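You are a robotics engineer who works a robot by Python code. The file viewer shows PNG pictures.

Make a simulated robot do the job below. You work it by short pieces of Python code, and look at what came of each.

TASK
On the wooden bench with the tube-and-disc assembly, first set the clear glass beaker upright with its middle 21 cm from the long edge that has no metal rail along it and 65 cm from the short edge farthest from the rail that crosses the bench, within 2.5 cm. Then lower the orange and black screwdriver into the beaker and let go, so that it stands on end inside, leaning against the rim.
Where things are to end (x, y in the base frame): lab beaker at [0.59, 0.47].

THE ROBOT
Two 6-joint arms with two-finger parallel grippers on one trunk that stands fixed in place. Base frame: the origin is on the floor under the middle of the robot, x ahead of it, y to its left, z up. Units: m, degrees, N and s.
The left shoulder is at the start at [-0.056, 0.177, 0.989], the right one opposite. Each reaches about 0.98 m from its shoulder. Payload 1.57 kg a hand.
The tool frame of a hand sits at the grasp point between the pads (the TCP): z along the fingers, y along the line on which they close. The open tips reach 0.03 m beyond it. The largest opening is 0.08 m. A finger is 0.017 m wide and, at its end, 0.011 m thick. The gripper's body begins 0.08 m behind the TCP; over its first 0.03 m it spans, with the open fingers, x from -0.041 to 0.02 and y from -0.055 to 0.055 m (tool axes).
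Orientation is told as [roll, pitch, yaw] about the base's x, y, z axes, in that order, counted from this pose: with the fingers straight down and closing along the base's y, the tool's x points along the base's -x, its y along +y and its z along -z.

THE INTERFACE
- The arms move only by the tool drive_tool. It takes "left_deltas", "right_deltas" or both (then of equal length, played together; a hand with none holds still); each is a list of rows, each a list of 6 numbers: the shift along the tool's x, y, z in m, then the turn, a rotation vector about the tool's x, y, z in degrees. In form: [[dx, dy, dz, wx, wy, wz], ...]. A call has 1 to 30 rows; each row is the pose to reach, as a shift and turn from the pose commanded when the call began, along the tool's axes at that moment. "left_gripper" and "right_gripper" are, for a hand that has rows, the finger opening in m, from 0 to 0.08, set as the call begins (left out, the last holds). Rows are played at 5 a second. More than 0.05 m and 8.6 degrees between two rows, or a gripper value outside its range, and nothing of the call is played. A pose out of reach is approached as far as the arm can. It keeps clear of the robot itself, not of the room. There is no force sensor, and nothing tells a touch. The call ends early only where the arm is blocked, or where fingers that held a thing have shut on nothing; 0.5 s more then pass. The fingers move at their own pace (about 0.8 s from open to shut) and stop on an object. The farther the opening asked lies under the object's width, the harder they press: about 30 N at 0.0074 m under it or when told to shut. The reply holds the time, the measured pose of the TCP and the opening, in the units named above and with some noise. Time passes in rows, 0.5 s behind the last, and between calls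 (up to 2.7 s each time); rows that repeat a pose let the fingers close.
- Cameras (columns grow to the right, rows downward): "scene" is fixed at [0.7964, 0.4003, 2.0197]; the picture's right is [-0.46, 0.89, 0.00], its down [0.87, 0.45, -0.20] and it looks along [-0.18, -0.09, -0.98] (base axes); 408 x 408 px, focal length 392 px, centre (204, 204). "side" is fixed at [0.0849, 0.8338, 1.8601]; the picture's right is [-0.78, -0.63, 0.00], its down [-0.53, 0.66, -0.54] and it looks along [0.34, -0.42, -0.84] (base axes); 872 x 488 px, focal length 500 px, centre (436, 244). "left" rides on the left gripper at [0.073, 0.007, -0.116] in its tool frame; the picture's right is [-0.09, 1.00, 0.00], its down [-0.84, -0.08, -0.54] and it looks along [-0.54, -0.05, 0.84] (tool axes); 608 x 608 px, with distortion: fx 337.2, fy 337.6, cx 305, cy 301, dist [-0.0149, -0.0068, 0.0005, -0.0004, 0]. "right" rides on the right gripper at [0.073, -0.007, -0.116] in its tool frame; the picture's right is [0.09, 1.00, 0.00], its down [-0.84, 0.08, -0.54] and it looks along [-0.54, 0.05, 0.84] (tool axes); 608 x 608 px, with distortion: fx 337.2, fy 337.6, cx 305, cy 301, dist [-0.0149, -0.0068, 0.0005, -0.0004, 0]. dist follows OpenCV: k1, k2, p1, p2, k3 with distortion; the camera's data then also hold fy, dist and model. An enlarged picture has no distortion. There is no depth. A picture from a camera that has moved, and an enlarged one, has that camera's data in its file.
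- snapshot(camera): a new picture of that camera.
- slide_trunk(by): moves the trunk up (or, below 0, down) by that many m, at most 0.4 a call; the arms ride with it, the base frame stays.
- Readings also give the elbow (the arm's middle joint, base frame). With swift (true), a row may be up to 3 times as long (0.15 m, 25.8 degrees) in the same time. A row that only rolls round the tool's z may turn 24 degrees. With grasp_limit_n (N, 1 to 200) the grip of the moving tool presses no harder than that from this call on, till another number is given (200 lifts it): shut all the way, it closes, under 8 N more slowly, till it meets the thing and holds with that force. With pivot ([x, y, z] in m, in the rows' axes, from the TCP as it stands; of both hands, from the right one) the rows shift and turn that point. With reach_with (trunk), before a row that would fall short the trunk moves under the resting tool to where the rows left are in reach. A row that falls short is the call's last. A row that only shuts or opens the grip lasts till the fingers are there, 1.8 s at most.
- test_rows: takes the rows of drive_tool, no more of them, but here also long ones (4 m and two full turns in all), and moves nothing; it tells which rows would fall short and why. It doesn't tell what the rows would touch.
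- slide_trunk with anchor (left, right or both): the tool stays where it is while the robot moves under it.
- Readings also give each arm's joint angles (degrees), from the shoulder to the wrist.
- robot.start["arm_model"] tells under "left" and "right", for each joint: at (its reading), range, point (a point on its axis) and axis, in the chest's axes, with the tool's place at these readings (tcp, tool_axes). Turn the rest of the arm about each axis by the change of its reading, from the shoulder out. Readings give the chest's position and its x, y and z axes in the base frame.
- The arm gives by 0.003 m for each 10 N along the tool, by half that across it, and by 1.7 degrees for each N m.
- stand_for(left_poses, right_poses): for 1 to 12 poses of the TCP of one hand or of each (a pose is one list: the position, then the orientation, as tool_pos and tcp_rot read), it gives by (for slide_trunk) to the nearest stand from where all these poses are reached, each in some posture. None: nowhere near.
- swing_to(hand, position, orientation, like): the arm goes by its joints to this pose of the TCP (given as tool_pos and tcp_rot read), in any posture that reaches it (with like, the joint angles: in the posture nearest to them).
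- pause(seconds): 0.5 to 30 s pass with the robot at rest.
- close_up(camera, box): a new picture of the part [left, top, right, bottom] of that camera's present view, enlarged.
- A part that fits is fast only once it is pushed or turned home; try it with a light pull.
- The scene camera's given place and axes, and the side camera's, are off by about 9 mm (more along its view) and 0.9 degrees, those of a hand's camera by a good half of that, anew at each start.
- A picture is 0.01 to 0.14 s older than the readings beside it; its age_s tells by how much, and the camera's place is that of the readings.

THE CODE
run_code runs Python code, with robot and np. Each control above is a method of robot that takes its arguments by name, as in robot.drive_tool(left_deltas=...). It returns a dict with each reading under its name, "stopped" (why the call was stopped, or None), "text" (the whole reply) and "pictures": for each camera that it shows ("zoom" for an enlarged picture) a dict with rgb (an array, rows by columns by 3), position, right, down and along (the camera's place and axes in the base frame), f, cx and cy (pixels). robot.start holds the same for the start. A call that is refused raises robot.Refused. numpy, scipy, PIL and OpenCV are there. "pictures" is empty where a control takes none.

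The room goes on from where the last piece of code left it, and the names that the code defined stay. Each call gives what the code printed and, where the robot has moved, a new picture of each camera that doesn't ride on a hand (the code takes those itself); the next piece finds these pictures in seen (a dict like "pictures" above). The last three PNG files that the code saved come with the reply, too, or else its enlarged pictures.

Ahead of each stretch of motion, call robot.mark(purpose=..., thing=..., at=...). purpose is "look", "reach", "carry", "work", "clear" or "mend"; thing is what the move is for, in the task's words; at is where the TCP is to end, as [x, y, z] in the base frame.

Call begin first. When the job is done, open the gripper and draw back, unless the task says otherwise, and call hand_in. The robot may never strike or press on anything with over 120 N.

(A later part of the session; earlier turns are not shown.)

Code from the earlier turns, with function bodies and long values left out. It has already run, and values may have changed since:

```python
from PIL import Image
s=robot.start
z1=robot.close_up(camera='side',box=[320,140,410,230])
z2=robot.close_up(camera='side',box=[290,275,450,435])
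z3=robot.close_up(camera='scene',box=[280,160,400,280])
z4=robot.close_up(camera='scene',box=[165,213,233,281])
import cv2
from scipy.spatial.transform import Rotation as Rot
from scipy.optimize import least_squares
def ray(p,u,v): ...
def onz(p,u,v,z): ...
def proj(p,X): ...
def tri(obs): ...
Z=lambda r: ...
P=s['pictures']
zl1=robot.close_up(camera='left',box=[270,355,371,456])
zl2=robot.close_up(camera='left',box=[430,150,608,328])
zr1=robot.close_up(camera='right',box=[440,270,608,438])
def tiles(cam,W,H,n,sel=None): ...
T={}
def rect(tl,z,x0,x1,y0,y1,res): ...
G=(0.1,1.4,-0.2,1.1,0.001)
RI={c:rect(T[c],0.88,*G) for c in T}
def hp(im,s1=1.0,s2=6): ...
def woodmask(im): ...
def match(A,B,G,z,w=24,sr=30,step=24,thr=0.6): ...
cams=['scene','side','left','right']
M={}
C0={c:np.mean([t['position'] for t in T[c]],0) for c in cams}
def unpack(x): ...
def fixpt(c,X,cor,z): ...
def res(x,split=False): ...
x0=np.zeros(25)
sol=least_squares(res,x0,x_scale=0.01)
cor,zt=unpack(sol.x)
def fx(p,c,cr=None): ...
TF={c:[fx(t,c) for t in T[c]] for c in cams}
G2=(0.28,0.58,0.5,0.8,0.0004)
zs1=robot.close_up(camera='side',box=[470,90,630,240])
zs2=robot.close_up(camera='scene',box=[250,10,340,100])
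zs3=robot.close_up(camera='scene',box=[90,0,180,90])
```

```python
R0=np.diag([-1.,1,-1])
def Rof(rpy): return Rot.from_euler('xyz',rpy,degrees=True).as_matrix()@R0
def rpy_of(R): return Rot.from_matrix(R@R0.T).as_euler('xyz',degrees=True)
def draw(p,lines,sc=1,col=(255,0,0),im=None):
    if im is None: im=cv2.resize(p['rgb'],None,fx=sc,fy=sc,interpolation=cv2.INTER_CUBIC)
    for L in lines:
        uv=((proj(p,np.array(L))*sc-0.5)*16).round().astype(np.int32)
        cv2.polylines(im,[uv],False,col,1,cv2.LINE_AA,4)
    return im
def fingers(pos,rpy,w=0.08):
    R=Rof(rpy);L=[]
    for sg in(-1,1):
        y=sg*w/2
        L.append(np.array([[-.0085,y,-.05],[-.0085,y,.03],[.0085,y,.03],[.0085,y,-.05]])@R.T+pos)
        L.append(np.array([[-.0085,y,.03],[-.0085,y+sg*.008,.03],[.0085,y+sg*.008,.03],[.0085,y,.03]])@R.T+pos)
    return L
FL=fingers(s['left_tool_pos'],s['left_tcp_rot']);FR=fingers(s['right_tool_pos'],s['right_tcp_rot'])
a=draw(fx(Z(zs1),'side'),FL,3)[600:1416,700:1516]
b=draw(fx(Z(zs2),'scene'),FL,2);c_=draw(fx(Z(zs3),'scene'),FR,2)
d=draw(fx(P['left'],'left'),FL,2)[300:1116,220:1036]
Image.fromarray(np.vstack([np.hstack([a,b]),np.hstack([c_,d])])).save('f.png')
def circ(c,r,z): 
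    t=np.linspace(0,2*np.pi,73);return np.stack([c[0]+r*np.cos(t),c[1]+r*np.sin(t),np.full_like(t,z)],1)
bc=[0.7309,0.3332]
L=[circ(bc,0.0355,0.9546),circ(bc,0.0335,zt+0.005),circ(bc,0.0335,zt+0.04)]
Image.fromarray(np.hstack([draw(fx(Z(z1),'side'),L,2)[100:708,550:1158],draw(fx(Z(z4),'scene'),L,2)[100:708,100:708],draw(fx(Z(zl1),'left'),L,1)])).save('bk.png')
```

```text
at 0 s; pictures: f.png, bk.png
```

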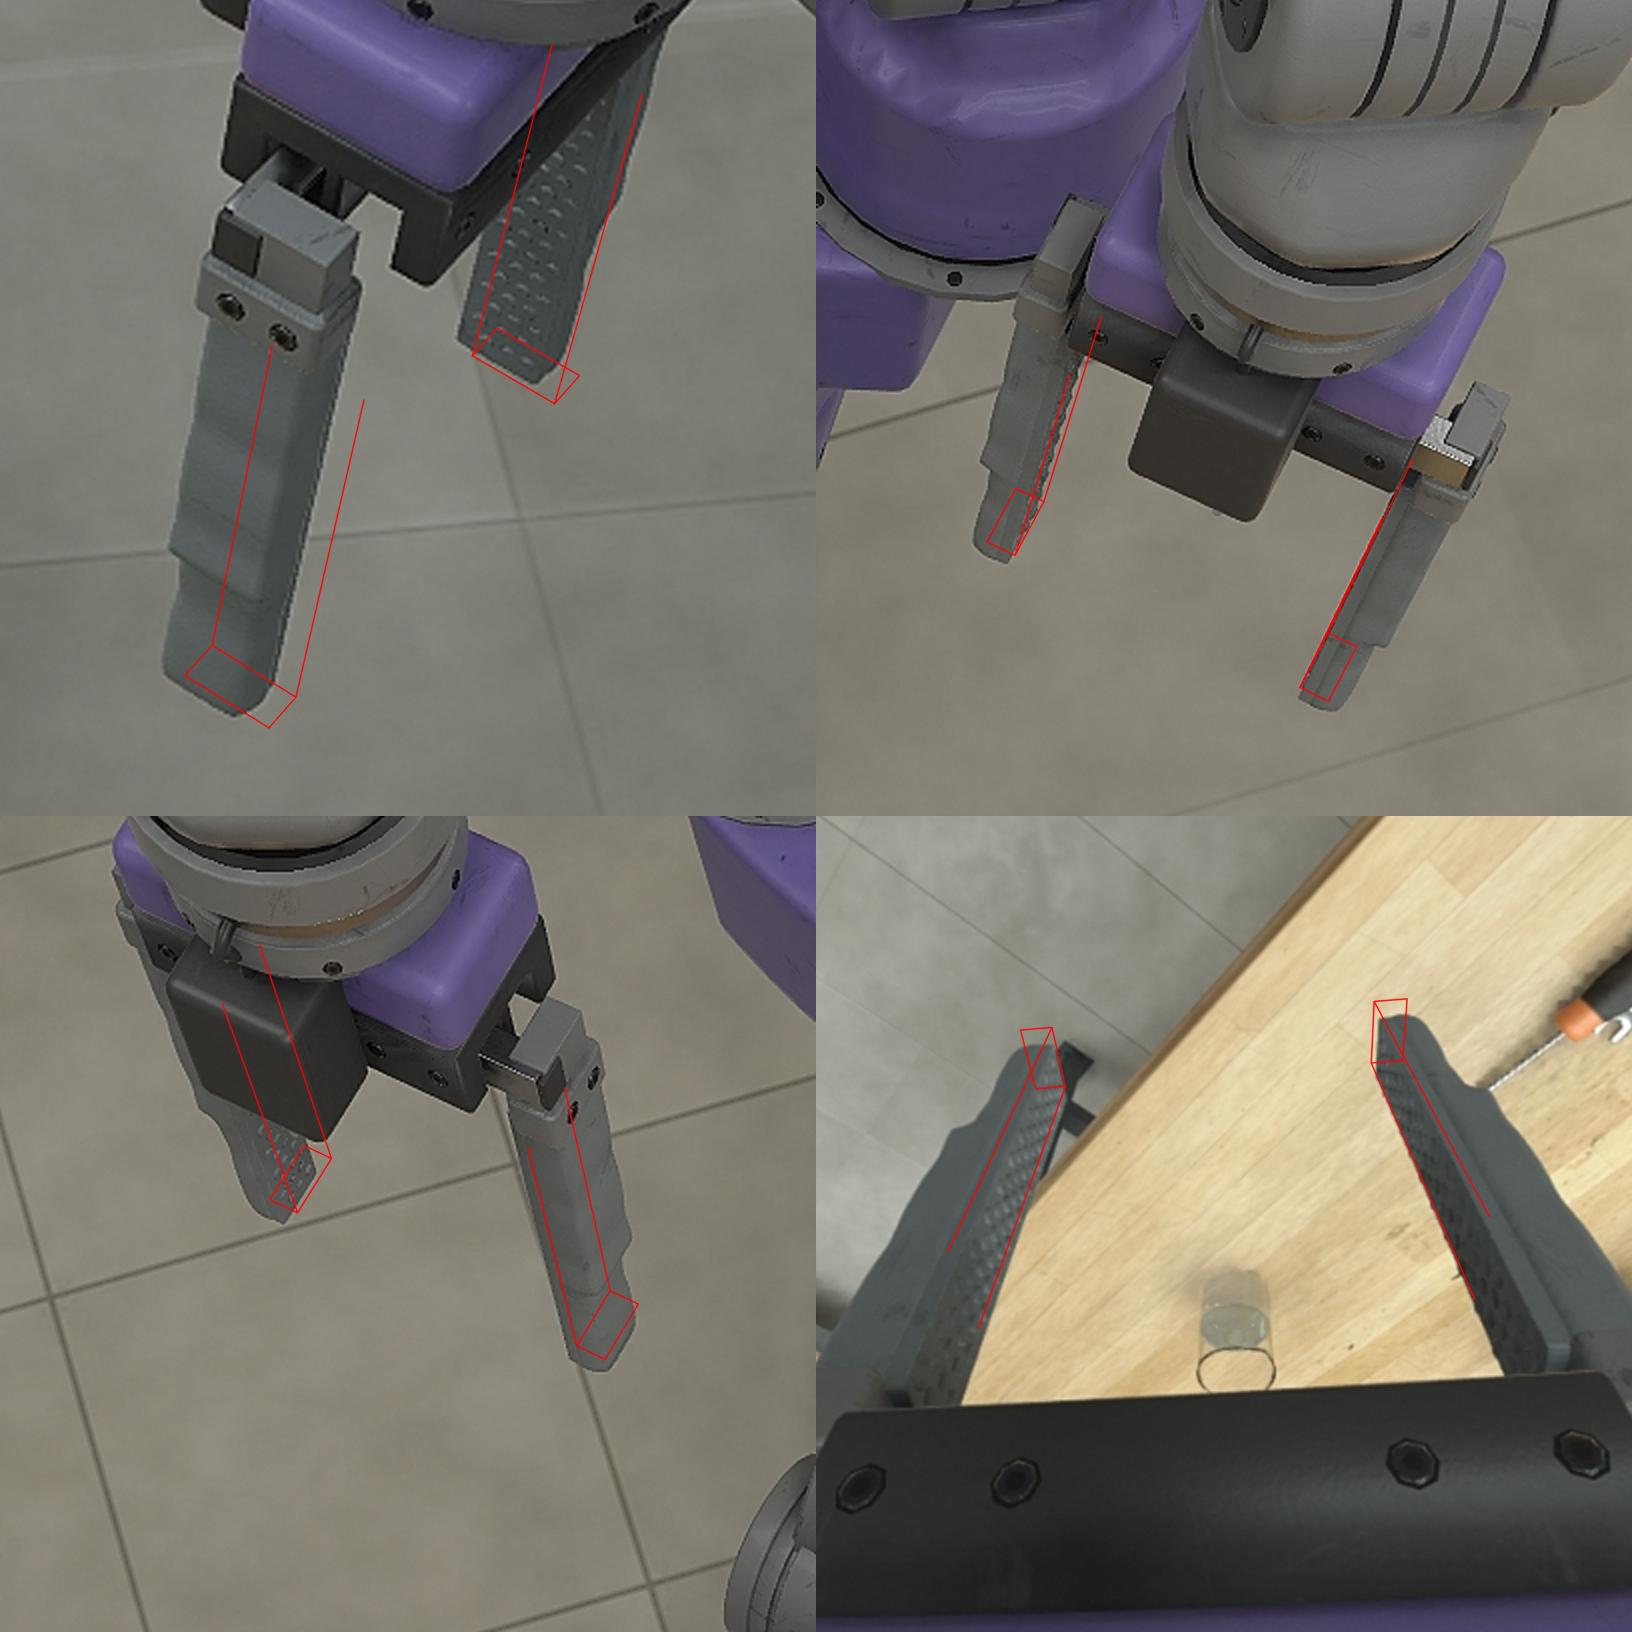

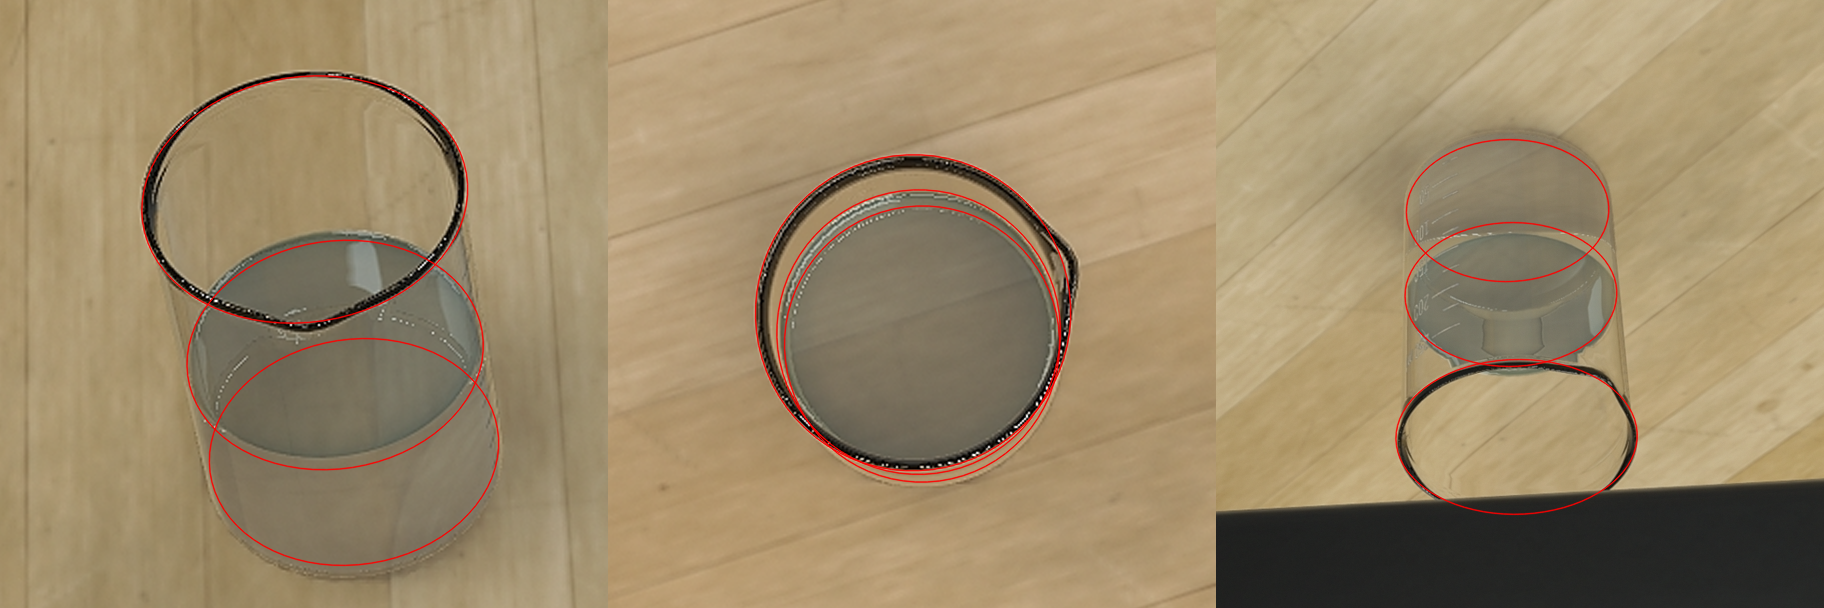

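```python
# general bundle: views = name -> (cam, nominal position, tool R or None)
views={'scene':('scene',C0['scene'],np.eye(3)),'side':('side',C0['side'],np.eye(3)),
       'left':('left',C0['left'],Rof(s['left_tcp_rot'])),'right':('right',C0['right'],Rof(s['right_tcp_rot']))}
def vcor(x,cam,Rt):
    i=cams.index(cam)
    return Rt@x[6*i:6*i+3],Rot.from_rotvec(Rt@x[6*i+3:6*i+6])
def fixp(p,cam,Rt=np.eye(3),x=None):
    x=XS if x is None else x
    t,r=vcor(x,cam,Rt);q=dict(p);q['position']=np.array(p['position'])+t
    for k in('right','down','along'): q[k]=r.apply(p[k])
    return q
def gp(name,g,w=0.08):
    k,a,b=name
    if k=='tip': return np.array([a*g[0],b*w/2,0.03+g[8]])
    if k=='fs': return np.array([a*g[1],b*(g[2]-0.04+w/2),g[3]])
    if k=='bo': return np.array([a*g[4],b*g[5],g[7]])
    if k=='bi': return np.array([a*g[4],b*g[6],g[7]])
Lp=(np.array(s['left_tool_pos']),Rof(s['left_tcp_rot']));Rp=(np.array(s['right_tool_pos']),Rof(s['right_tcp_rot']))
GO=[]
def addg(p,cam,Rt,pose,pts,f,w=0.08):
    for n,uv in pts: GO.append((p,cam,Rt,pose,n,np.array(f(*uv)),w))
I3=np.eye(3)
addg(Z(zs1),'side',I3,Lp,[(('tip',-1,-1),(459,341)),(('tip',1,-1),(533,383)),(('fs',-1,1),(231,304)),(('fs',1,1),(282,338)),(('bo',1,1),(467,223)),(('bi',1,1),(523,163))],lambda u,v:((u+700)/3,(v+600)/3))
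addg(Z(zs2),'scene',I3,Lp,[(('bo',-1,-1),(1098,337)),(('bi',-1,1),(1312,434)),(('bo',-1,1),(1375,461)),(('tip',-1,-1),(1007,562)),(('tip',-1,1),(1299,698))],lambda u,v:((u-816)/2,v/2))
addg(Z(zs3),'scene',I3,Rp,[(('bo',-1,-1),(166,951)),(('bi',-1,1),(376,1050)),(('bo',-1,1),(438,1077)),(('fs',-1,1),(573,1111)),(('fs',1,1),(594,1077)),(('tip',-1,-1),(285,1222)),(('tip',1,-1),(316,1170))],lambda u,v:(u/2,(v-816)/2))
addg(P['left'],'left',Lp[1],Lp,[(('bo',1,-1),(861,1488)),(('bi',1,-1),(1016,1481)),(('bi',1,1),(1413,1463)),(('bo',1,1),(1581,1453)),(('tip',1,-1),(1055,1046)),(('tip',-1,-1),(1065,1094)),(('tip',1,1),(1379,1019)),(('tip',-1,1),(1377,1070))],lambda u,v:((u-816+220)/2,(v-816+300)/2))
addg(P['right'],'right',Rp[1],Rp,[(('bo',1,-1),(85,562)),(('bi',1,-1),(190,567)),(('bi',1,1),(438,574)),(('bo',1,1),(533,575)),(('tip',1,-1),(216,262)),(('tip',-1,-1),(218,290)),(('tip',1,1),(393,276)),(('tip',-1,1),(387,303))],lambda u,v:(u,v))
def fixpt2(v,X,x):
    cam,c0,Rt=views[v];t,r=vcor(x,cam,Rt)
    if v in pv:
        k=34+6*pv.index(v); t=t+x[k:k+3]; r=Rot.from_rotvec(x[k+3:k+6])*r
    d=r.apply(X-c0);o=c0+t
    return o+d*((x[24]-o[2])/d[:,2])[:,None]
def gres(x):
    r=[]
    for p,cam,Rt,pose,n,uv,w in GO:
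        q=fixp(p,cam,Rt,x);X=pose[0]+pose[1]@gp(n,x[25:34],w)
        r.append((proj(q,X)-uv)/q['f']*((X-q['position'])@q['along']))
    return np.array(r)
def res2(x):
    r=[]
    for (a,b),m in M.items():
        if len(m):
            q=((fixpt2(a,m[:,0],x)-fixpt2(b,m[:,1],x))[:,:2]/0.001).ravel()
            r.append(np.sign(q)*np.sqrt(np.log1p(q*q)))
    r.append(gres(x).ravel()/0.0007)
    for i,c in enumerate(cams):
        k=1 if i<2 else 0.55
        r.append(x[6*i:6*i+3]/(0.007*k)); r.append(x[6*i+3:6*i+6]/np.radians(0.55*k))
    r.append([x[33]/0.0005])
    e=x[34:].reshape(-1,6); r.append((e[:,:3]/0.0004).ravel()); r.append((e[:,3:]/np.radians(0.06)).ravel())
    return np.concatenate(r)
pv=['left','right']
XS=np.concatenate([sol.x,[.0075,.005,.055,-.07,.02,.035,.02,-.085,0]])
def solve():
    global XS,zt
    x=np.concatenate([XS,np.zeros(34+6*len(pv)-len(XS))])
    so=least_squares(res2,x,x_scale=0.01);XS=so.x;zt=XS[24]
    print('zt',zt.round(4),'sd',np.sqrt(np.diag(np.linalg.inv(so.jac.T@so.jac)))[[0,1,2,24]].round(4),'g',XS[25:34].round(4),'rms mm',(gres(XS).std()*1e3).round(2))
    for i,c in enumerate(cams): print(c,XS[6*i:6*i+3].round(4),np.degrees(XS[6*i+3:6*i+6]).round(2))
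solve()
print((gres(XS)*1e3).round(1).tolist())
def report():
    S=lambda z:fixp(Z(z),'side');C=lambda z:fixp(Z(z),'scene');Lf=lambda z:fixp(Z(z),'left',Lp[1])
    print('tip',tri([(S(z2),443,41),(C(z3),31,207)]))
    print('shaft root',tri([(C(z3),144,173),(Lf(zl2),178,374)]))
    print('hole',tri([(S(z2),443,282),(C(z3),247.5,141),(Lf(zl2),386,247)]))
    print('13',tri([(S(z2),407,257),(C(z3),217,186)]))
    print('rim centre',tri([(S(z1),427,148),(C(z4),202,206),(Lf(zl1),301,438)]))
report()
```

```text
zt 0.8608 sd [0.0007 0.0008 0.001  0.0007] g [ 0.0075  0.0047  0.0564 -0.0732  0.0192  0.0334  0.0183 -0.0882 -0.0001] rms mm 0.38
scene [-0.0011 -0.0016 -0.0078] [-0.45 -0.61  0.04]
side [ 0.0053 -0.0008 -0.0087] [ 0.27 -0.34  0.22]
left [ 0.0063 -0.0017 -0.0066] [ 0.21  0.33 -0.12]
right [0.0049 0.0019 0.0074] [-0.22  0.05  0.28]
[[0.0, 0.0], [-0.2, 0.1], [-0.1, 0.4], [0.1, -0.1], [-0.1, 0.4], [-0.1, 0.2], [0.5, -0.2], [0.2, -0.2], [0.1, 0.1], [1.0, -0.1], [-0.5, -0.9], [0.2, 0.0], [-0.3, -0.4], [-0.4, -0.0], [-0.0, -0.1], [-0.1, -0.2], [0.4, -0.3], [0.2, 0.6], [-0.1, -0.1], [0.0, -0.0], [0.2, -0.2], [0.3, -0.1], [0.0, -0.1], [0.6, 0.8], [-0.6, 0.1], [-0.8, 0.9], [-0.2, -0.1], [-0.0, 0.0], [-0.0, 0.1], [-0.1, -0.0], [0.7, -0.0], [0.6, 0.2], [-0.6, -0.2], [-1.1, -0.1]]
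tip (array([0.5287, 0.5274, 0.8667]), [0.0004, 0.0004])
shaft root (array([0.4587, 0.5994, 0.8747]), [0.0006, 0.0006])
hole (array([0.3982, 0.6634, 0.8925]), [0.0003, 0.0005, 0.0007])
13 (array([0.4371, 0.662 , 0.8663]), [0.0003, 0.0003])
rim centre (array([0.7262, 0.3322, 0.9538]), [0.0001, 0.0001, 0.0])
at 0 s; pictures: none, as the robot has not moved
```

```python
TF={c:[fixp(t,c,views[c][2]) for t in T[c]] for c in cams}
im=rect(TF['scene'],zt,*G)
f=cv2.GaussianBlur(im,(0,0),1).astype(float);wm=(f[...,0]>f[...,2]*1.25)&(f[...,0]>90)
def edge(rows):
    pts=np.array([[G[0]+i*G[4],G[2]+np.argmax(wm[i])*G[4]] for i in rows]);c=pts.mean(0);d=np.linalg.svd(pts-c)[2][0]
    return c,d*np.sign(d[1]),np.abs((pts-c)@[d[1],-d[0]]).max()
e1=edge(range(330,760,5));e2=edge(range(800,1100,5));print(e1,e2)
k=np.linalg.solve(np.stack([e1[1],-e2[1]],1),e2[0]-e1[0]);corner=e1[0]+k[0]*e1[1]
print('corner',corner,'target',corner+0.65*e1[1]+0.21*e2[1])
y1=robot.close_up(camera='scene',box=[288,176,358,246])
y2=robot.close_up(camera='side',box=[330,285,420,382])
y3=robot.close_up(camera='left',box=[465,180,570,285])
tip=np.array([0.5287,0.5274,0.8655]);root=np.array([0.4587,0.5994,0.8735])
ax=(root-tip)/np.linalg.norm(root-tip)
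lat=np.cross(ax,[0,0,1]);lat/=np.linalg.norm(lat)
L=[[tip,tip+0.215*ax]]+[[tip+t*ax-0.017*lat,tip+t*ax+0.017*lat] for t in np.arange(0.1,0.211,0.01)]
Image.fromarray(draw(fixp(Z(y1),'scene'),L,3)).save('s1.png')
Image.fromarray(draw(fixp(Z(y2),'side'),L,3)[:,900:1700]).save('s2.png')
Image.fromarray(draw(fixp(Z(y3),'left',Lp[1]),L,2)).save('s3.png')
print(ax)
```

```text
(array([0.6425    , 0.11516279]), array([-0.70845658,  0.7057544 ]), np.float64(0.0004888494919380348)) (array([1.0475, 0.0183]), array([0.7059936 , 0.70821821]), np.float64(0.000381264145566154))
corner [ 0.89415292 -0.13553028] target [0.5819148 0.4719359]
[-0.6948768   0.71473042  0.07941449]
at 0 s; pictures: s1.png, s2.png, s3.png
```

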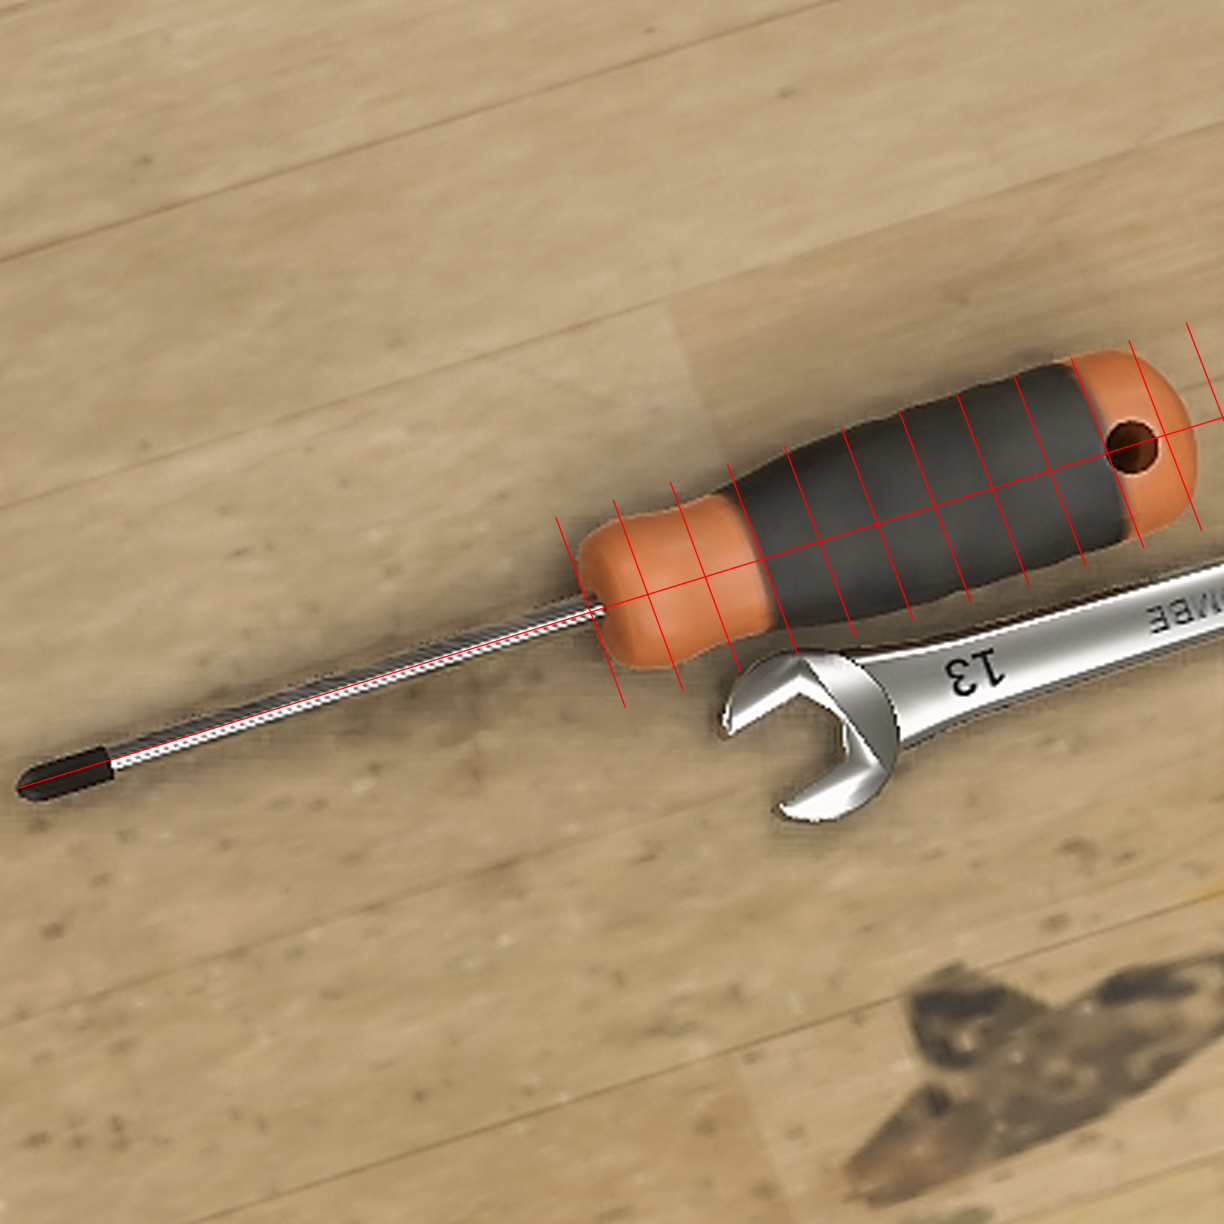

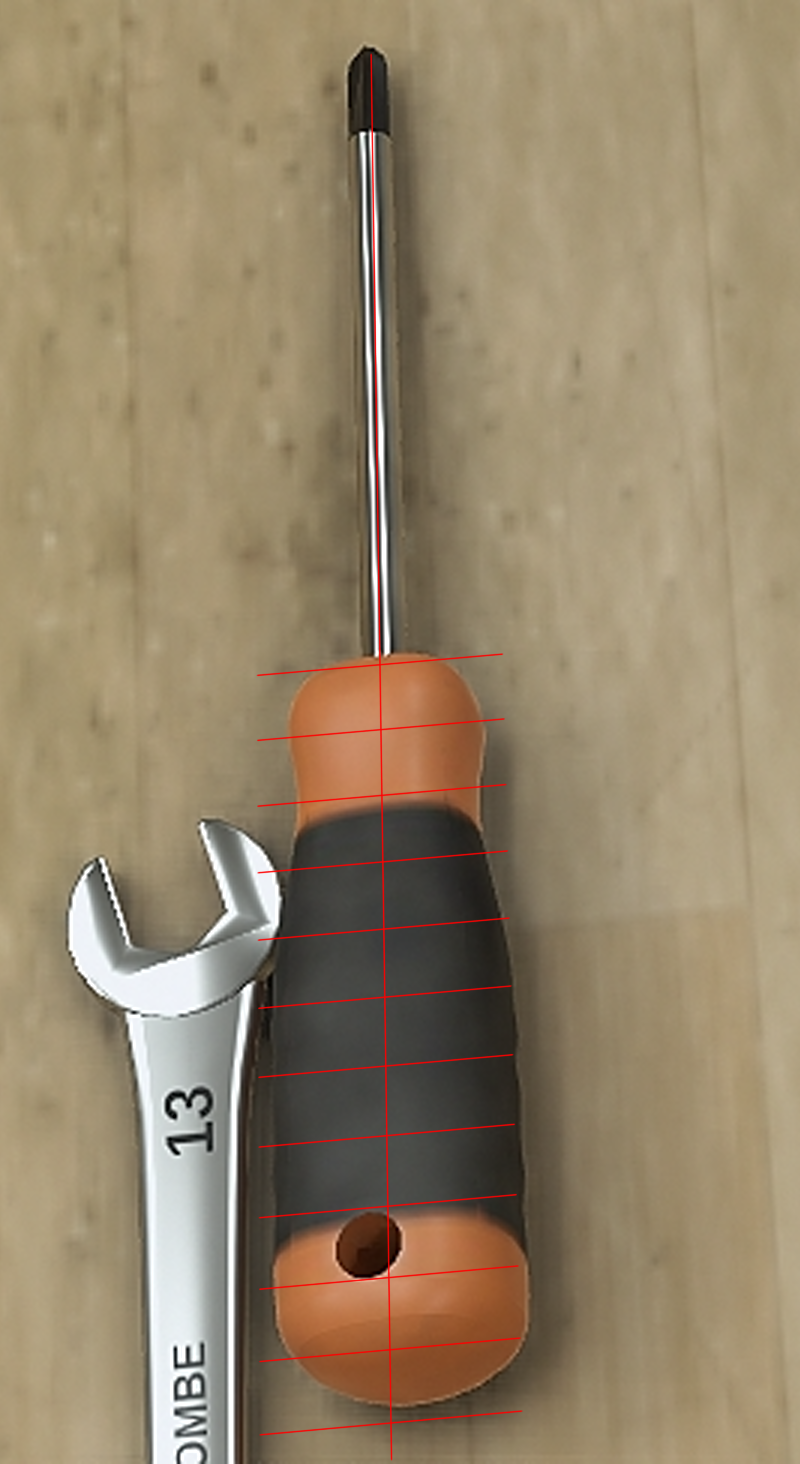

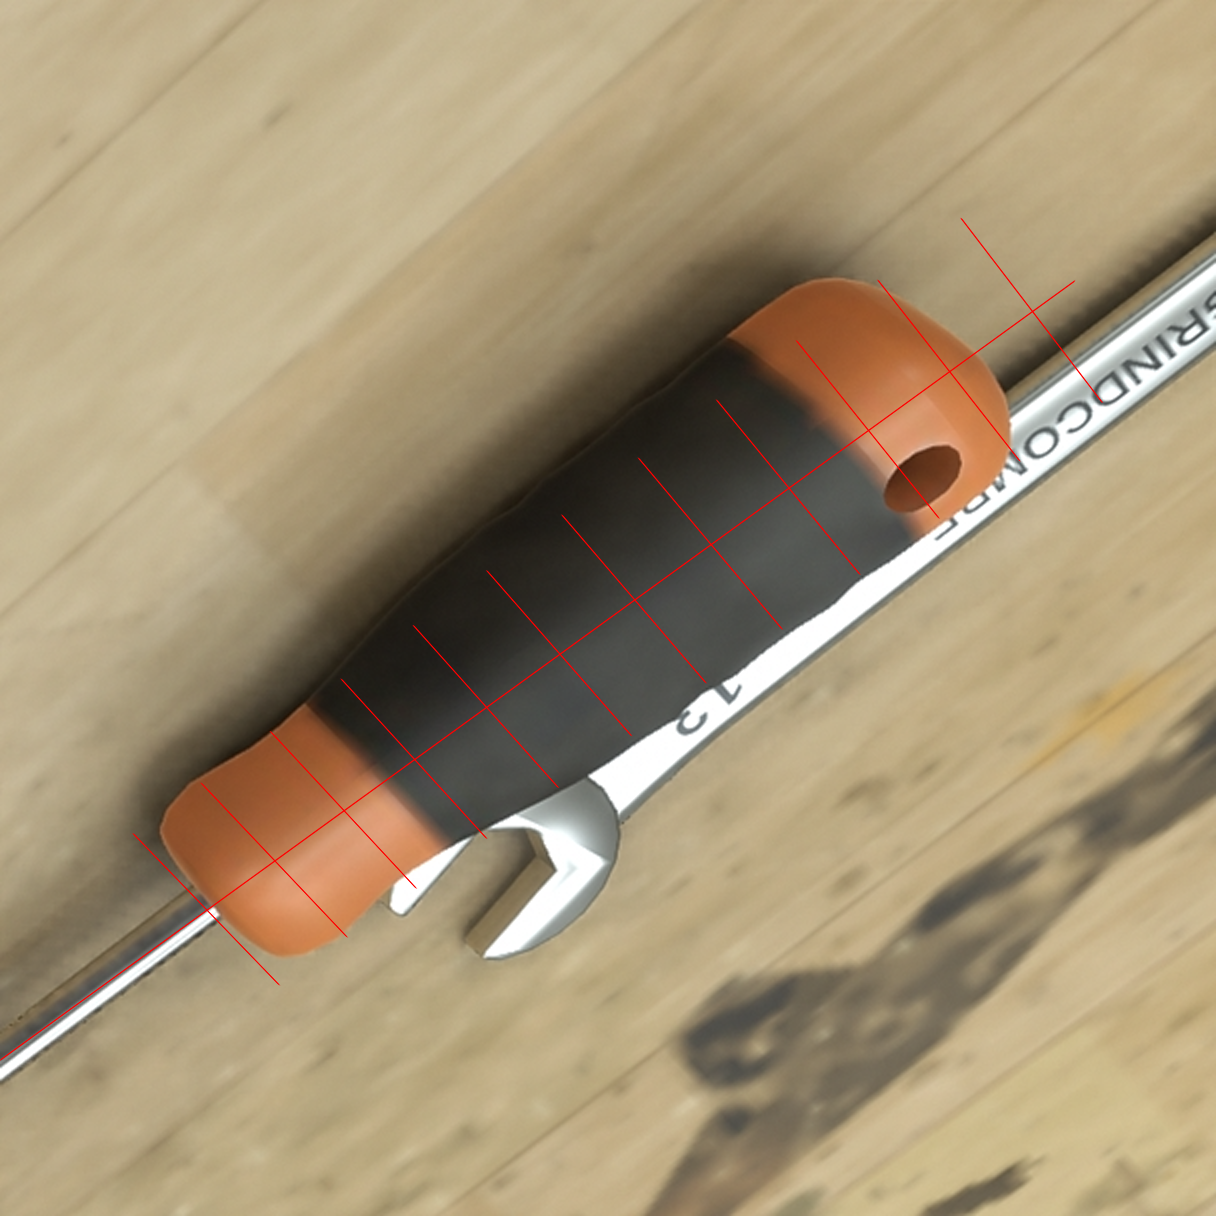

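```python
from scipy.spatial.transform import Slerp
from scipy.interpolate import CubicSpline
cmd=[np.array(s['left_tool_pos']),Rof(s['left_tcp_rot'])]
def rows_of(poses,base=None):
    p0,Rr=base or cmd
    return [list(map(float,np.r_[Rr.T@(np.array(p)-p0),np.degrees(Rot.from_matrix(Rr.T@R).as_rotvec())])) for p,R in poses]
Rb=Rof([0,-50,12]);print(Rb[:,2])
B0=np.array([0.7262,0.3322,zt+0.054]);B1=np.array([0.587,0.471,zt+0.054])
Rb1=Rof([0,-50,18])
Rs=Rof([0,-20,-45.8]);gpt=tip+0.168*ax
Sg=gpt-0.022*Rs[:,2]
Re=Rof([0,37,-90]);Se=np.array([0.587,0.471+0.048,1.013])-0.022*Re[:,2]
poses=[(B0-0.10*Rb[:,2],Rb),(B0,Rb),(B0+[0,0,.03],Rb),(B1+[0,0,.03],Rb1),(B1,Rb1),(B1-0.11*Rb1[:,2],Rb1),(Sg-0.09*Rs[:,2],Rs),(Sg,Rs),(Sg+[0,0,.1],Rs),(Se+[0,0.03,.13],Re),(Se,Re),(Se-0.08*Re[:,2],Re)]
print(robot.test_rows(left_deltas=rows_of(poses))['text'])
print(robot.stand_for(left_poses=[list(map(float,np.r_[p,rpy_of(R)])) for p,R in poses])['text'])
```

```text
[ 0.74930453  0.1592696  -0.64278761]
left hand would fall short: row 10 (row 10: the arm is stretched; short by 0.096 m and 26.0 degrees; another posture of the arm reaches the last pose; with reach_with the robot looks for a place from which the rows are in reach)
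by: None
at 0 s; pictures: scene, side
```

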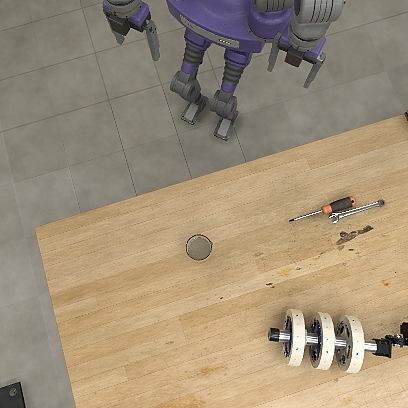

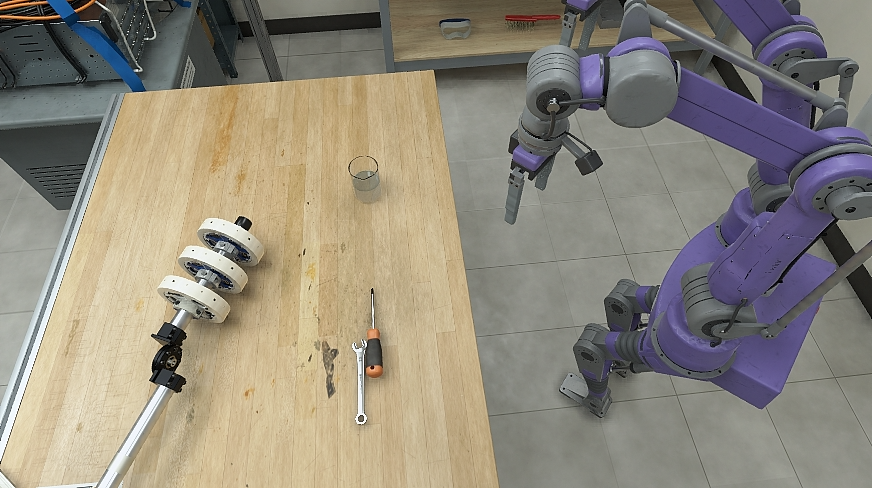

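```python
chest=[np.array(s['chest position']),np.array(s['chest axes']).T]
Rbase=np.array([[0,0,1.],[0,1,0],[-1,0,0]])
def ik(p,R):
    pc=chest[1].T@(np.array(p)-chest[0]);Rc=chest[1].T@R
    W=pc-0.22*Rc[:,2]-[0.03,0.1766,0];q1=np.arctan2(W[1],W[0]);r=np.hypot(W[0],W[1])-0.1;D=np.hypot(r,W[2])
    L1,L2=0.3432,0.3167;a=np.arctan2(r,W[2])
    q2=a-np.arccos(np.clip((L1**2+D*D-L2**2)/(2*L1*D),-1,1));q4=a+np.arccos(np.clip((L2**2+D*D-L1**2)/(2*L2*D),-1,1))
    e=Rot.from_matrix(Rot.from_euler('z',-q1).as_matrix()@Rc@Rbase.T).as_euler('XYX')
    return round(float(D),3),np.degrees([q1,q2,q4,-e[0],e[1],-e[2]]).round(0)
print(ik(*cmd))
for p,R in poses: print(p.round(3),ik(p,R))
for phi in(0,10,20):
    Rs=Rof([0,-phi,-45.8]);print('phi',phi,'grasp',ik(gpt-0.022*Rs[:,2],Rs),ik(gpt-0.11*Rs[:,2],Rs))
    for az in(60,75,90):
        u=np.array([np.cos(np.radians(az)),np.sin(np.radians(az)),0])
        o=[]
        for lean,tp in((20,[0.587,0.471,0.98]),(27,np.array([0.587,0.471,0.866])-0.028*u)):
            a=u*np.sin(np.radians(lean))+[0,0,np.cos(np.radians(lean))]
            Re=Rof([0,90-lean-4.5-phi,az-180]);o.append(ik(tp+0.168*a-0.022*Re[:,2],Re))
        print('  ',az,o)
```

```text
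(0.541, array([ 31.,  -8.,  62.,   4.,  83., -31.]))
[0.651 0.316 0.979] (0.475, array([ 11.,  22., 110.,   1.,  32.,   1.]))
[0.726 0.332 0.915] (0.535, array([ 11.,  39., 111.,   1.,  32.,   1.]))
[0.726 0.332 0.945] (0.541, array([ 11.,  37., 107.,   1.,  32.,   1.]))
[0.587 0.471 0.945] (0.453, array([ 27.,  24., 118.,  17.,  34., -18.]))
[0.587 0.471 0.915] (0.447, array([ 27.,  27., 122.,  17.,  34., -17.]))
[0.507 0.445 0.985] (0.387, array([ 30.,   9., 117.,  20.,  34., -21.]))
[0.385 0.675 0.984] (0.611, array([  57.,   44.,   88.,   26.,   90., -104.]))
[0.407 0.653 0.9  ] (0.583, array([  54.,   46.,  102.,   26.,   89., -101.]))
[0.407 0.653 1.   ] (0.612, array([  55.,   42.,   86.,   26.,   89., -102.]))
[0.587 0.536 1.161] (0.684, array([  21.,   50.,   50.,  -33.,   71., -103.]))
[0.587 0.506 1.031] (0.617, array([  18.,   40.,   82.,  -34.,   73., -100.]))
[0.587 0.458 1.094] (0.633, array([ 14.,  38.,  71., -35.,  75., -96.]))
phi 0 grasp (0.58, array([ 47.,  43., 100.,   6.,  84., -93.])) (0.608, array([ 47.,  40.,  86.,   6.,  84., -94.]))
   60 [(0.549, array([  16.,   21.,   89.,  -61.,   45., -104.])), (0.513, array([  16.,   26.,  104.,  -51.,   47., -111.]))]
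   75 [(0.579, array([ 14.,  28.,  85., -64.,  60., -95.])), (0.545, array([ 14.,  31., 100., -56.,  61., -99.]))]
   90 [(0.615, array([ 12.,  36.,  79., -65.,  75., -88.])), (0.582, array([ 12.,  38.,  95., -58.,  75., -90.]))]
phi 10 grasp (0.581, array([ 50.,  44., 101.,  16.,  86., -97.])) (0.609, array([ 52.,  42.,  87.,  17.,  86., -99.]))
   60 [(0.58, array([  18.,   24.,   81.,  -47.,   47., -115.])), (0.542, array([  18.,   27.,   97.,  -38.,   50., -120.]))]
   75 [(0.605, array([  16.,   30.,   77.,  -52.,   60., -101.])), (0.567, array([  16.,   32.,   93.,  -44.,   62., -105.]))]
   90 [(0.636, array([ 14.,  39.,  70., -54.,  74., -91.])), (0.598, array([ 15.,  38.,  89., -47.,  74., -94.]))]
phi 20 grasp (0.583, array([  54.,   46.,  102.,   26.,   89., -101.])) (0.61, array([  57.,   44.,   89.,   26.,   90., -104.]))
   60 [(0.614, array([  20.,   29.,   72.,  -34.,   50., -124.])), (0.574, array([  20.,   30.,   90.,  -26.,   54., -129.]))]
   75 [(0.634, array([  18.,   35.,   67.,  -40.,   61., -109.])), (0.593, array([  19.,   34.,   87.,  -33.,   63., -113.]))]
   90 [(0.657, array([ 17.,  47.,  57., -43.,  72., -96.])), (0.615, array([ 17.,  40.,  82., -36.,  73., -99.]))]
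at 0 s; pictures: none, as the robot has not moved
```

```python
from scipy.interpolate import BSpline
def path(ctrl,dmax=0.04,amax=7.0,ramp=3,base=None):
    """smooth B-spline from the commanded pose through control poses, with eased speed"""
    pts=[base or cmd]+list(ctrl);Rr=pts[0][1]
    V=np.array([np.r_[p,Rot.from_matrix(Rr.T@R).as_rotvec()] for p,R in pts])
    k=min(2,len(V)-1);kn=np.r_[[0]*k,np.linspace(0,1,len(V)-k+1),[1]*k]
    sp=BSpline(kn,V,k);t=np.linspace(0,1,600);Q=sp(t);d=np.diff(Q,axis=0)
    c=np.r_[0,np.cumsum(((np.linalg.norm(d[:,:3],axis=1)/dmax)**4+(np.degrees(np.linalg.norm(d[:,3:],axis=1))/amax)**4)**.25)]
    n=2
    while True:
        i=np.arange(n)+0.5;v=np.sin(np.minimum(1,np.minimum(i,n-i)/ramp)*np.pi/2)
        if v.sum()>=c[-1]: break
        n+=1
    q=sp(np.interp(np.cumsum(v)/v.sum()*c[-1],c,t))
    return [(a[:3],Rr@Rot.from_rotvec(a[3:]).as_matrix()) for a in q]
def go(poses,**kw):
    global cmd,last
    r=robot.drive_tool(left_deltas=rows_of(poses),**kw);last=r
    cmd=[np.array(poses[-1][0]),np.array(poses[-1][1])]
    print(len(poses),'rows; stopped',r['stopped'],'| cmd',cmd[0].round(4),rpy_of(cmd[1]).round(1));print(r['text'])
    return r
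pre=B0-0.09*Rb[:,2]
pp=path([(B0-0.25*Rb[:,2],Rof([0,-40,10])),(pre,Rb)],dmax=0.045)
print(robot.test_rows(left_deltas=rows_of(pp))['text'])
robot.mark(purpose='reach',thing='clear glass beaker',at=B0.round(4).tolist())
r=go(pp,left_gripper=0.08)
def pose_of(r): return np.array(r['left_tool_pos']),Rof(r['left_tcp_rot'])
sn=robot.snapshot(camera='left');pl=sn['pictures']['left']
bc=[0.7262,0.3322]
BL=lambda bc,dz=0:[circ(bc,0.0355,zt+0.093+dz),circ(bc,0.035,zt+0.004+dz)]
Image.fromarray(draw(fixp(pl,'left',pose_of(r)[1]),BL(bc)+fingers(r['left_tool_pos'],r['left_tcp_rot']),2)).save('l.png')
```

```text
every row is in reach
13 rows; stopped None | cmd [0.6588 0.3179 0.9726] [ -0. -50.  12.]
time: 3.1
left_tool_pos: [0.6586, 0.3199, 0.9721]
left_tcp_rot: [0.3, -50.0, 11.7]
left_gripper_width: 0.08
left_joint angles: [11.6, 24.0, 0.0, 110.6, 1.5, 31.8, 0.1]
left_elbow: [0.1247, 0.2044, 1.2795]
right_tool_pos: [0.4124, 0.0224, 1.2478]
right_tcp_rot: [0.0, 0.0, 0.0]
right_gripper_width: 0.0802
right_joint angles: [-26.7, 18.8, 0.0, 46.8, -3.8, 82.5, 26.9]
right_elbow: [0.0895, -0.1278, 1.2955]
left joints allow a turn about the tool's z of: [170.0, -170.0]
trunk travel left (down, up): [-0.272, 0.056]
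chest position: [-0.0851, 0.0015, 0.9944]
chest axes: [[0.9895, 0.0, -0.1447], [0.0, 1.0, -0.0001], [0.1447, 0.0001, 0.9895]]
at 3 s; pictures: scene, side, l.png
```

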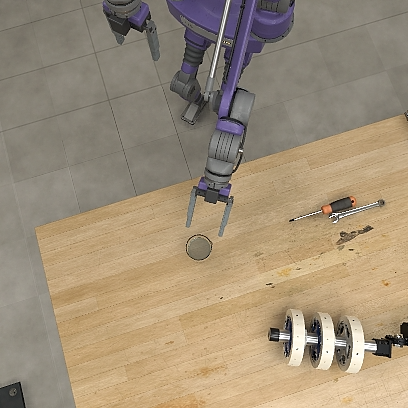

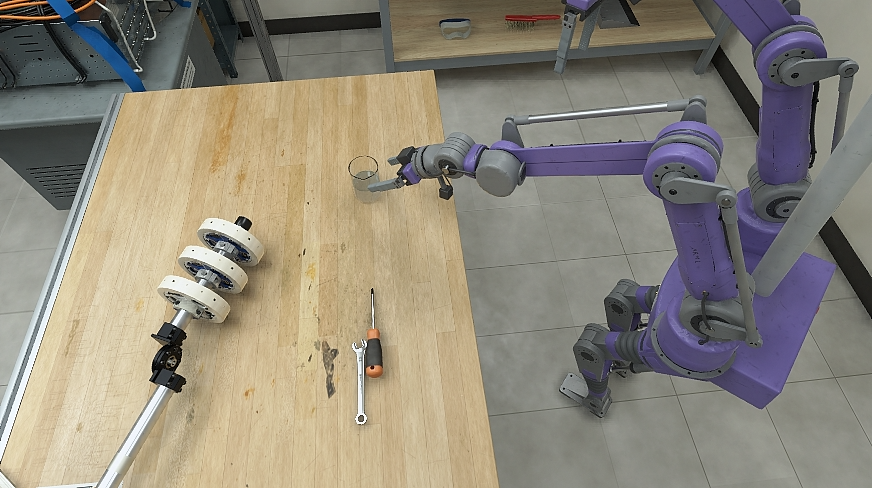

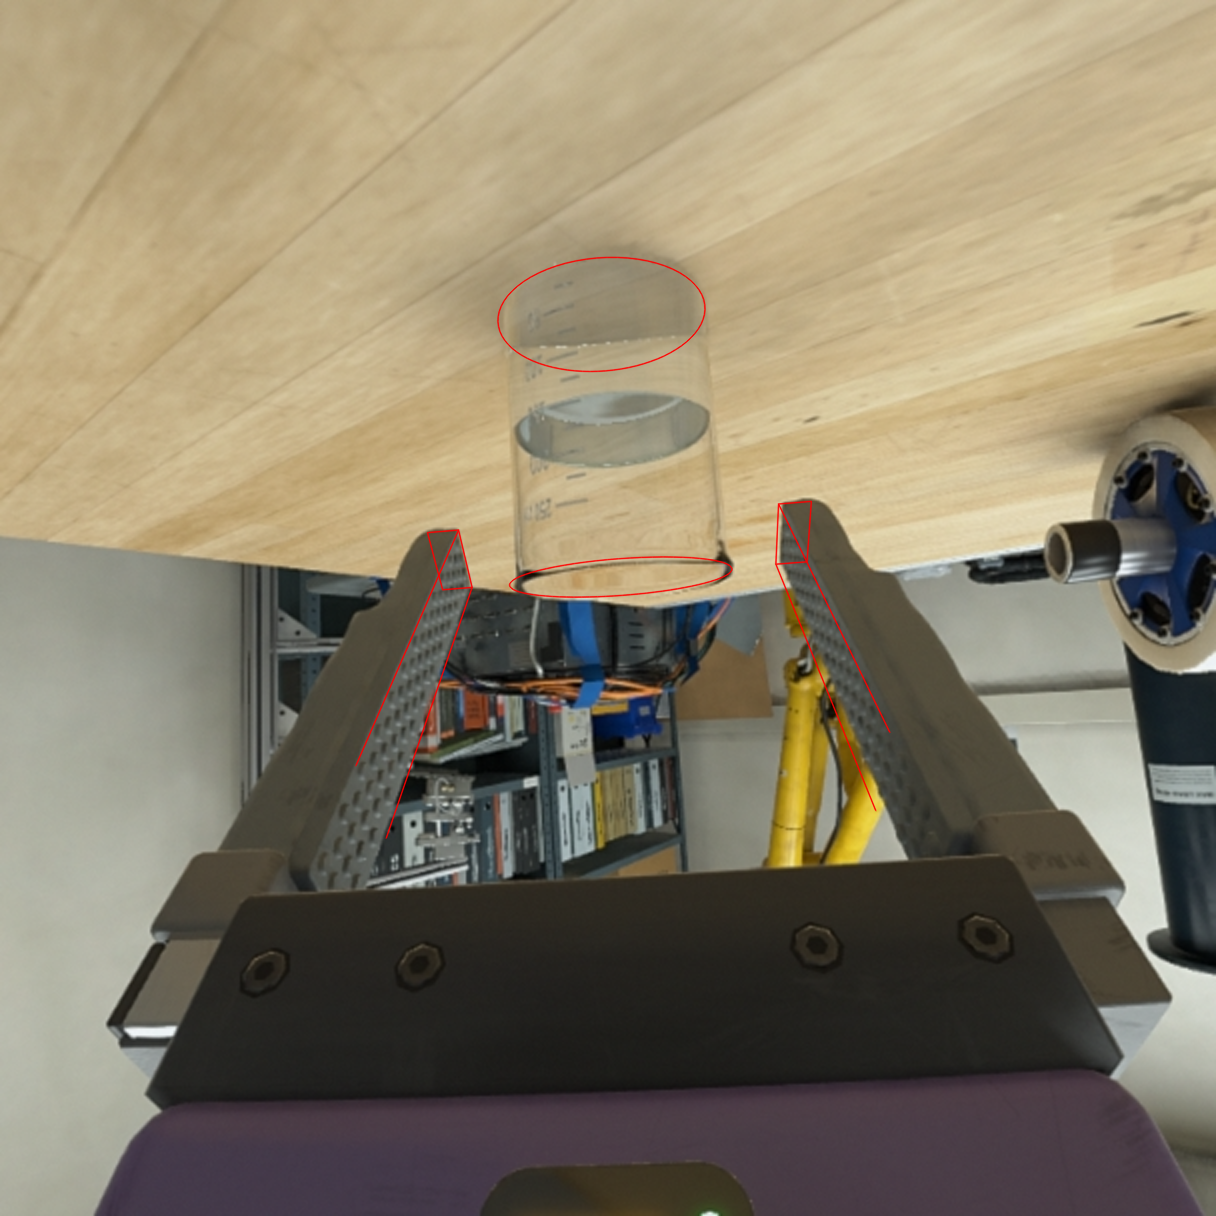

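```python
Cm=lambda p:np.stack([p['right'],p['down'],p['along']],1)
mountR=Lp[1].T@Cm(P['left']);mountp=Lp[1].T@(P['left']['position']-Lp[0]);print(mountp,mountR.round(4))
print(Rp[1].T@(P['right']['position']-Rp[0]),(Rp[1].T@Cm(P['right'])).round(4))
def tcp_from(p):
    R=Rot.from_matrix(Cm(p)@mountR.T).as_matrix();return p['position']-R@mountp,R
print(sn['text'],list(sn),list(r['pictures']))
for p in [pl]+[robot.snapshot(camera='left')['pictures']['left'] for _ in range(3)]:
    a,R=tcp_from(p);print(a.round(4),rpy_of(R).round(2))
q=fixp(pl,'left',tcp_from(pl)[1])
for u,v in((514/2,583/2),(733/2,570/2),(511/2,430/2),(712/2,417/2)):
    o,d=ray(q,u,v);n=np.array([-d[1],d[0]]);n/=np.linalg.norm(n);print(((o[:2]-bc)@n).round(4))
```

```text
[ 0.07269761  0.00649748 -0.11603857] [[-0.092  -0.838  -0.5377]
 [ 0.9957 -0.0783 -0.0482]
 [-0.0018 -0.5398  0.8418]]
[ 0.0735 -0.0089 -0.115 ] [[ 0.0933 -0.8362 -0.5403]
 [ 0.9957  0.0791  0.0495]
 [ 0.0013 -0.5426  0.84  ]]
taken ['stopped', 'text', 'taken', 'pictures'] []
[0.6573 0.3202 0.9712] [  0.21 -50.19  11.46]
[0.6573 0.3202 0.9712] [  0.21 -50.19  11.46]
[0.6573 0.3202 0.9712] [  0.21 -50.19  11.46]
[0.6573 0.3202 0.9712] [  0.21 -50.19  11.46]
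-0.034
0.0358
-0.0325
0.0339
at 3 s; pictures: none, as the robot has not moved
```

```python
Bg=B0-0.0016*Rb[:,1]
r=go(path([(Bg,Rb)],dmax=0.022,ramp=2))
e=np.array(r['left_tool_pos'])-B0;print('err',Rb.T@e)
if r['stopped'] is None and np.linalg.norm(e)<0.004:
    r=go([tuple(cmd)],left_gripper=0.0,grasp_limit_n=15)
pg=robot.snapshot(camera='left')['pictures']['left'];tg=tcp_from(pg);print(tg[0],rpy_of(tg[1]));rg=r
Image.fromarray(draw(fixp(pg,'left',tg[1]),BL(bc),2)).save('l.png')
zz=robot.close_up(camera='side',box=[320,130,450,230])
Image.fromarray(draw(fixp(Z(zz),'side'),BL(bc),1)).save('sd.png')
```

```text
6 rows; stopped None | cmd [0.7265 0.3306 0.9148] [  0. -50.  12.]
time: 4.7
left_tool_pos: [0.7277, 0.333, 0.9123]
left_tcp_rot: [0.3, -50.0, 11.7]
left_gripper_width: 0.08
left_joint angles: [11.4, 39.3, 0.0, 110.6, 1.2, 31.9, 0.5]
left_elbow: [0.1927, 0.2196, 1.2192]
right_tool_pos: [0.4126, 0.0224, 1.2478]
right_tcp_rot: [0.0, 0.0, 0.0]
right_gripper_width: 0.0802
right_joint angles: [-26.7, 18.8, 0.0, 46.8, -3.8, 82.5, 26.9]
right_elbow: [0.0895, -0.1278, 1.2955]
left joints allow a turn about the tool's z of: [170.0, -170.0]
trunk travel left (down, up): [-0.272, 0.056]
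chest position: [-0.085, 0.0014, 0.9944]
chest axes: [[0.9895, 0.0, -0.1449], [0.0, 1.0, 0.0], [0.1449, 0.0, 0.9895]]
err [0.00082845 0.00047065 0.0028276 ]
1 rows; stopped None | cmd [0.7265 0.3306 0.9148] [  0. -50.  12.]
time: 5.5
left_tool_pos: [0.7277, 0.3329, 0.9124]
left_tcp_rot: [0.5, -50.0, 11.8]
left_gripper_width: 0.07
left_joint angles: [11.3, 39.3, 0.0, 110.6, 0.3, 31.9, 1.4]
left_elbow: [0.1946, 0.22, 1.2235]
right_tool_pos: [0.4124, 0.0223, 1.2478]
right_tcp_rot: [0.0, 0.0, 0.0]
right_gripper_width: 0.0802
right_joint angles: [-26.7, 18.8, 0.0, 46.8, -3.8, 82.5, 26.9]
right_elbow: [0.0895, -0.1278, 1.2955]
left joints allow a turn about the tool's z of: [170.0, -170.0]
trunk travel left (down, up): [-0.272, 0.056]
chest position: [-0.0851, 0.0014, 0.9944]
chest axes: [[0.9895, 0.0, -0.1447], [0.0, 1.0, 0.0], [0.1447, 0.0, 0.9895]]
[0.72742705 0.33283884 0.91275736] [  0.32080355 -50.11746737  11.76405866]
at 5 s; pictures: scene, side, l.png, sd.png
```

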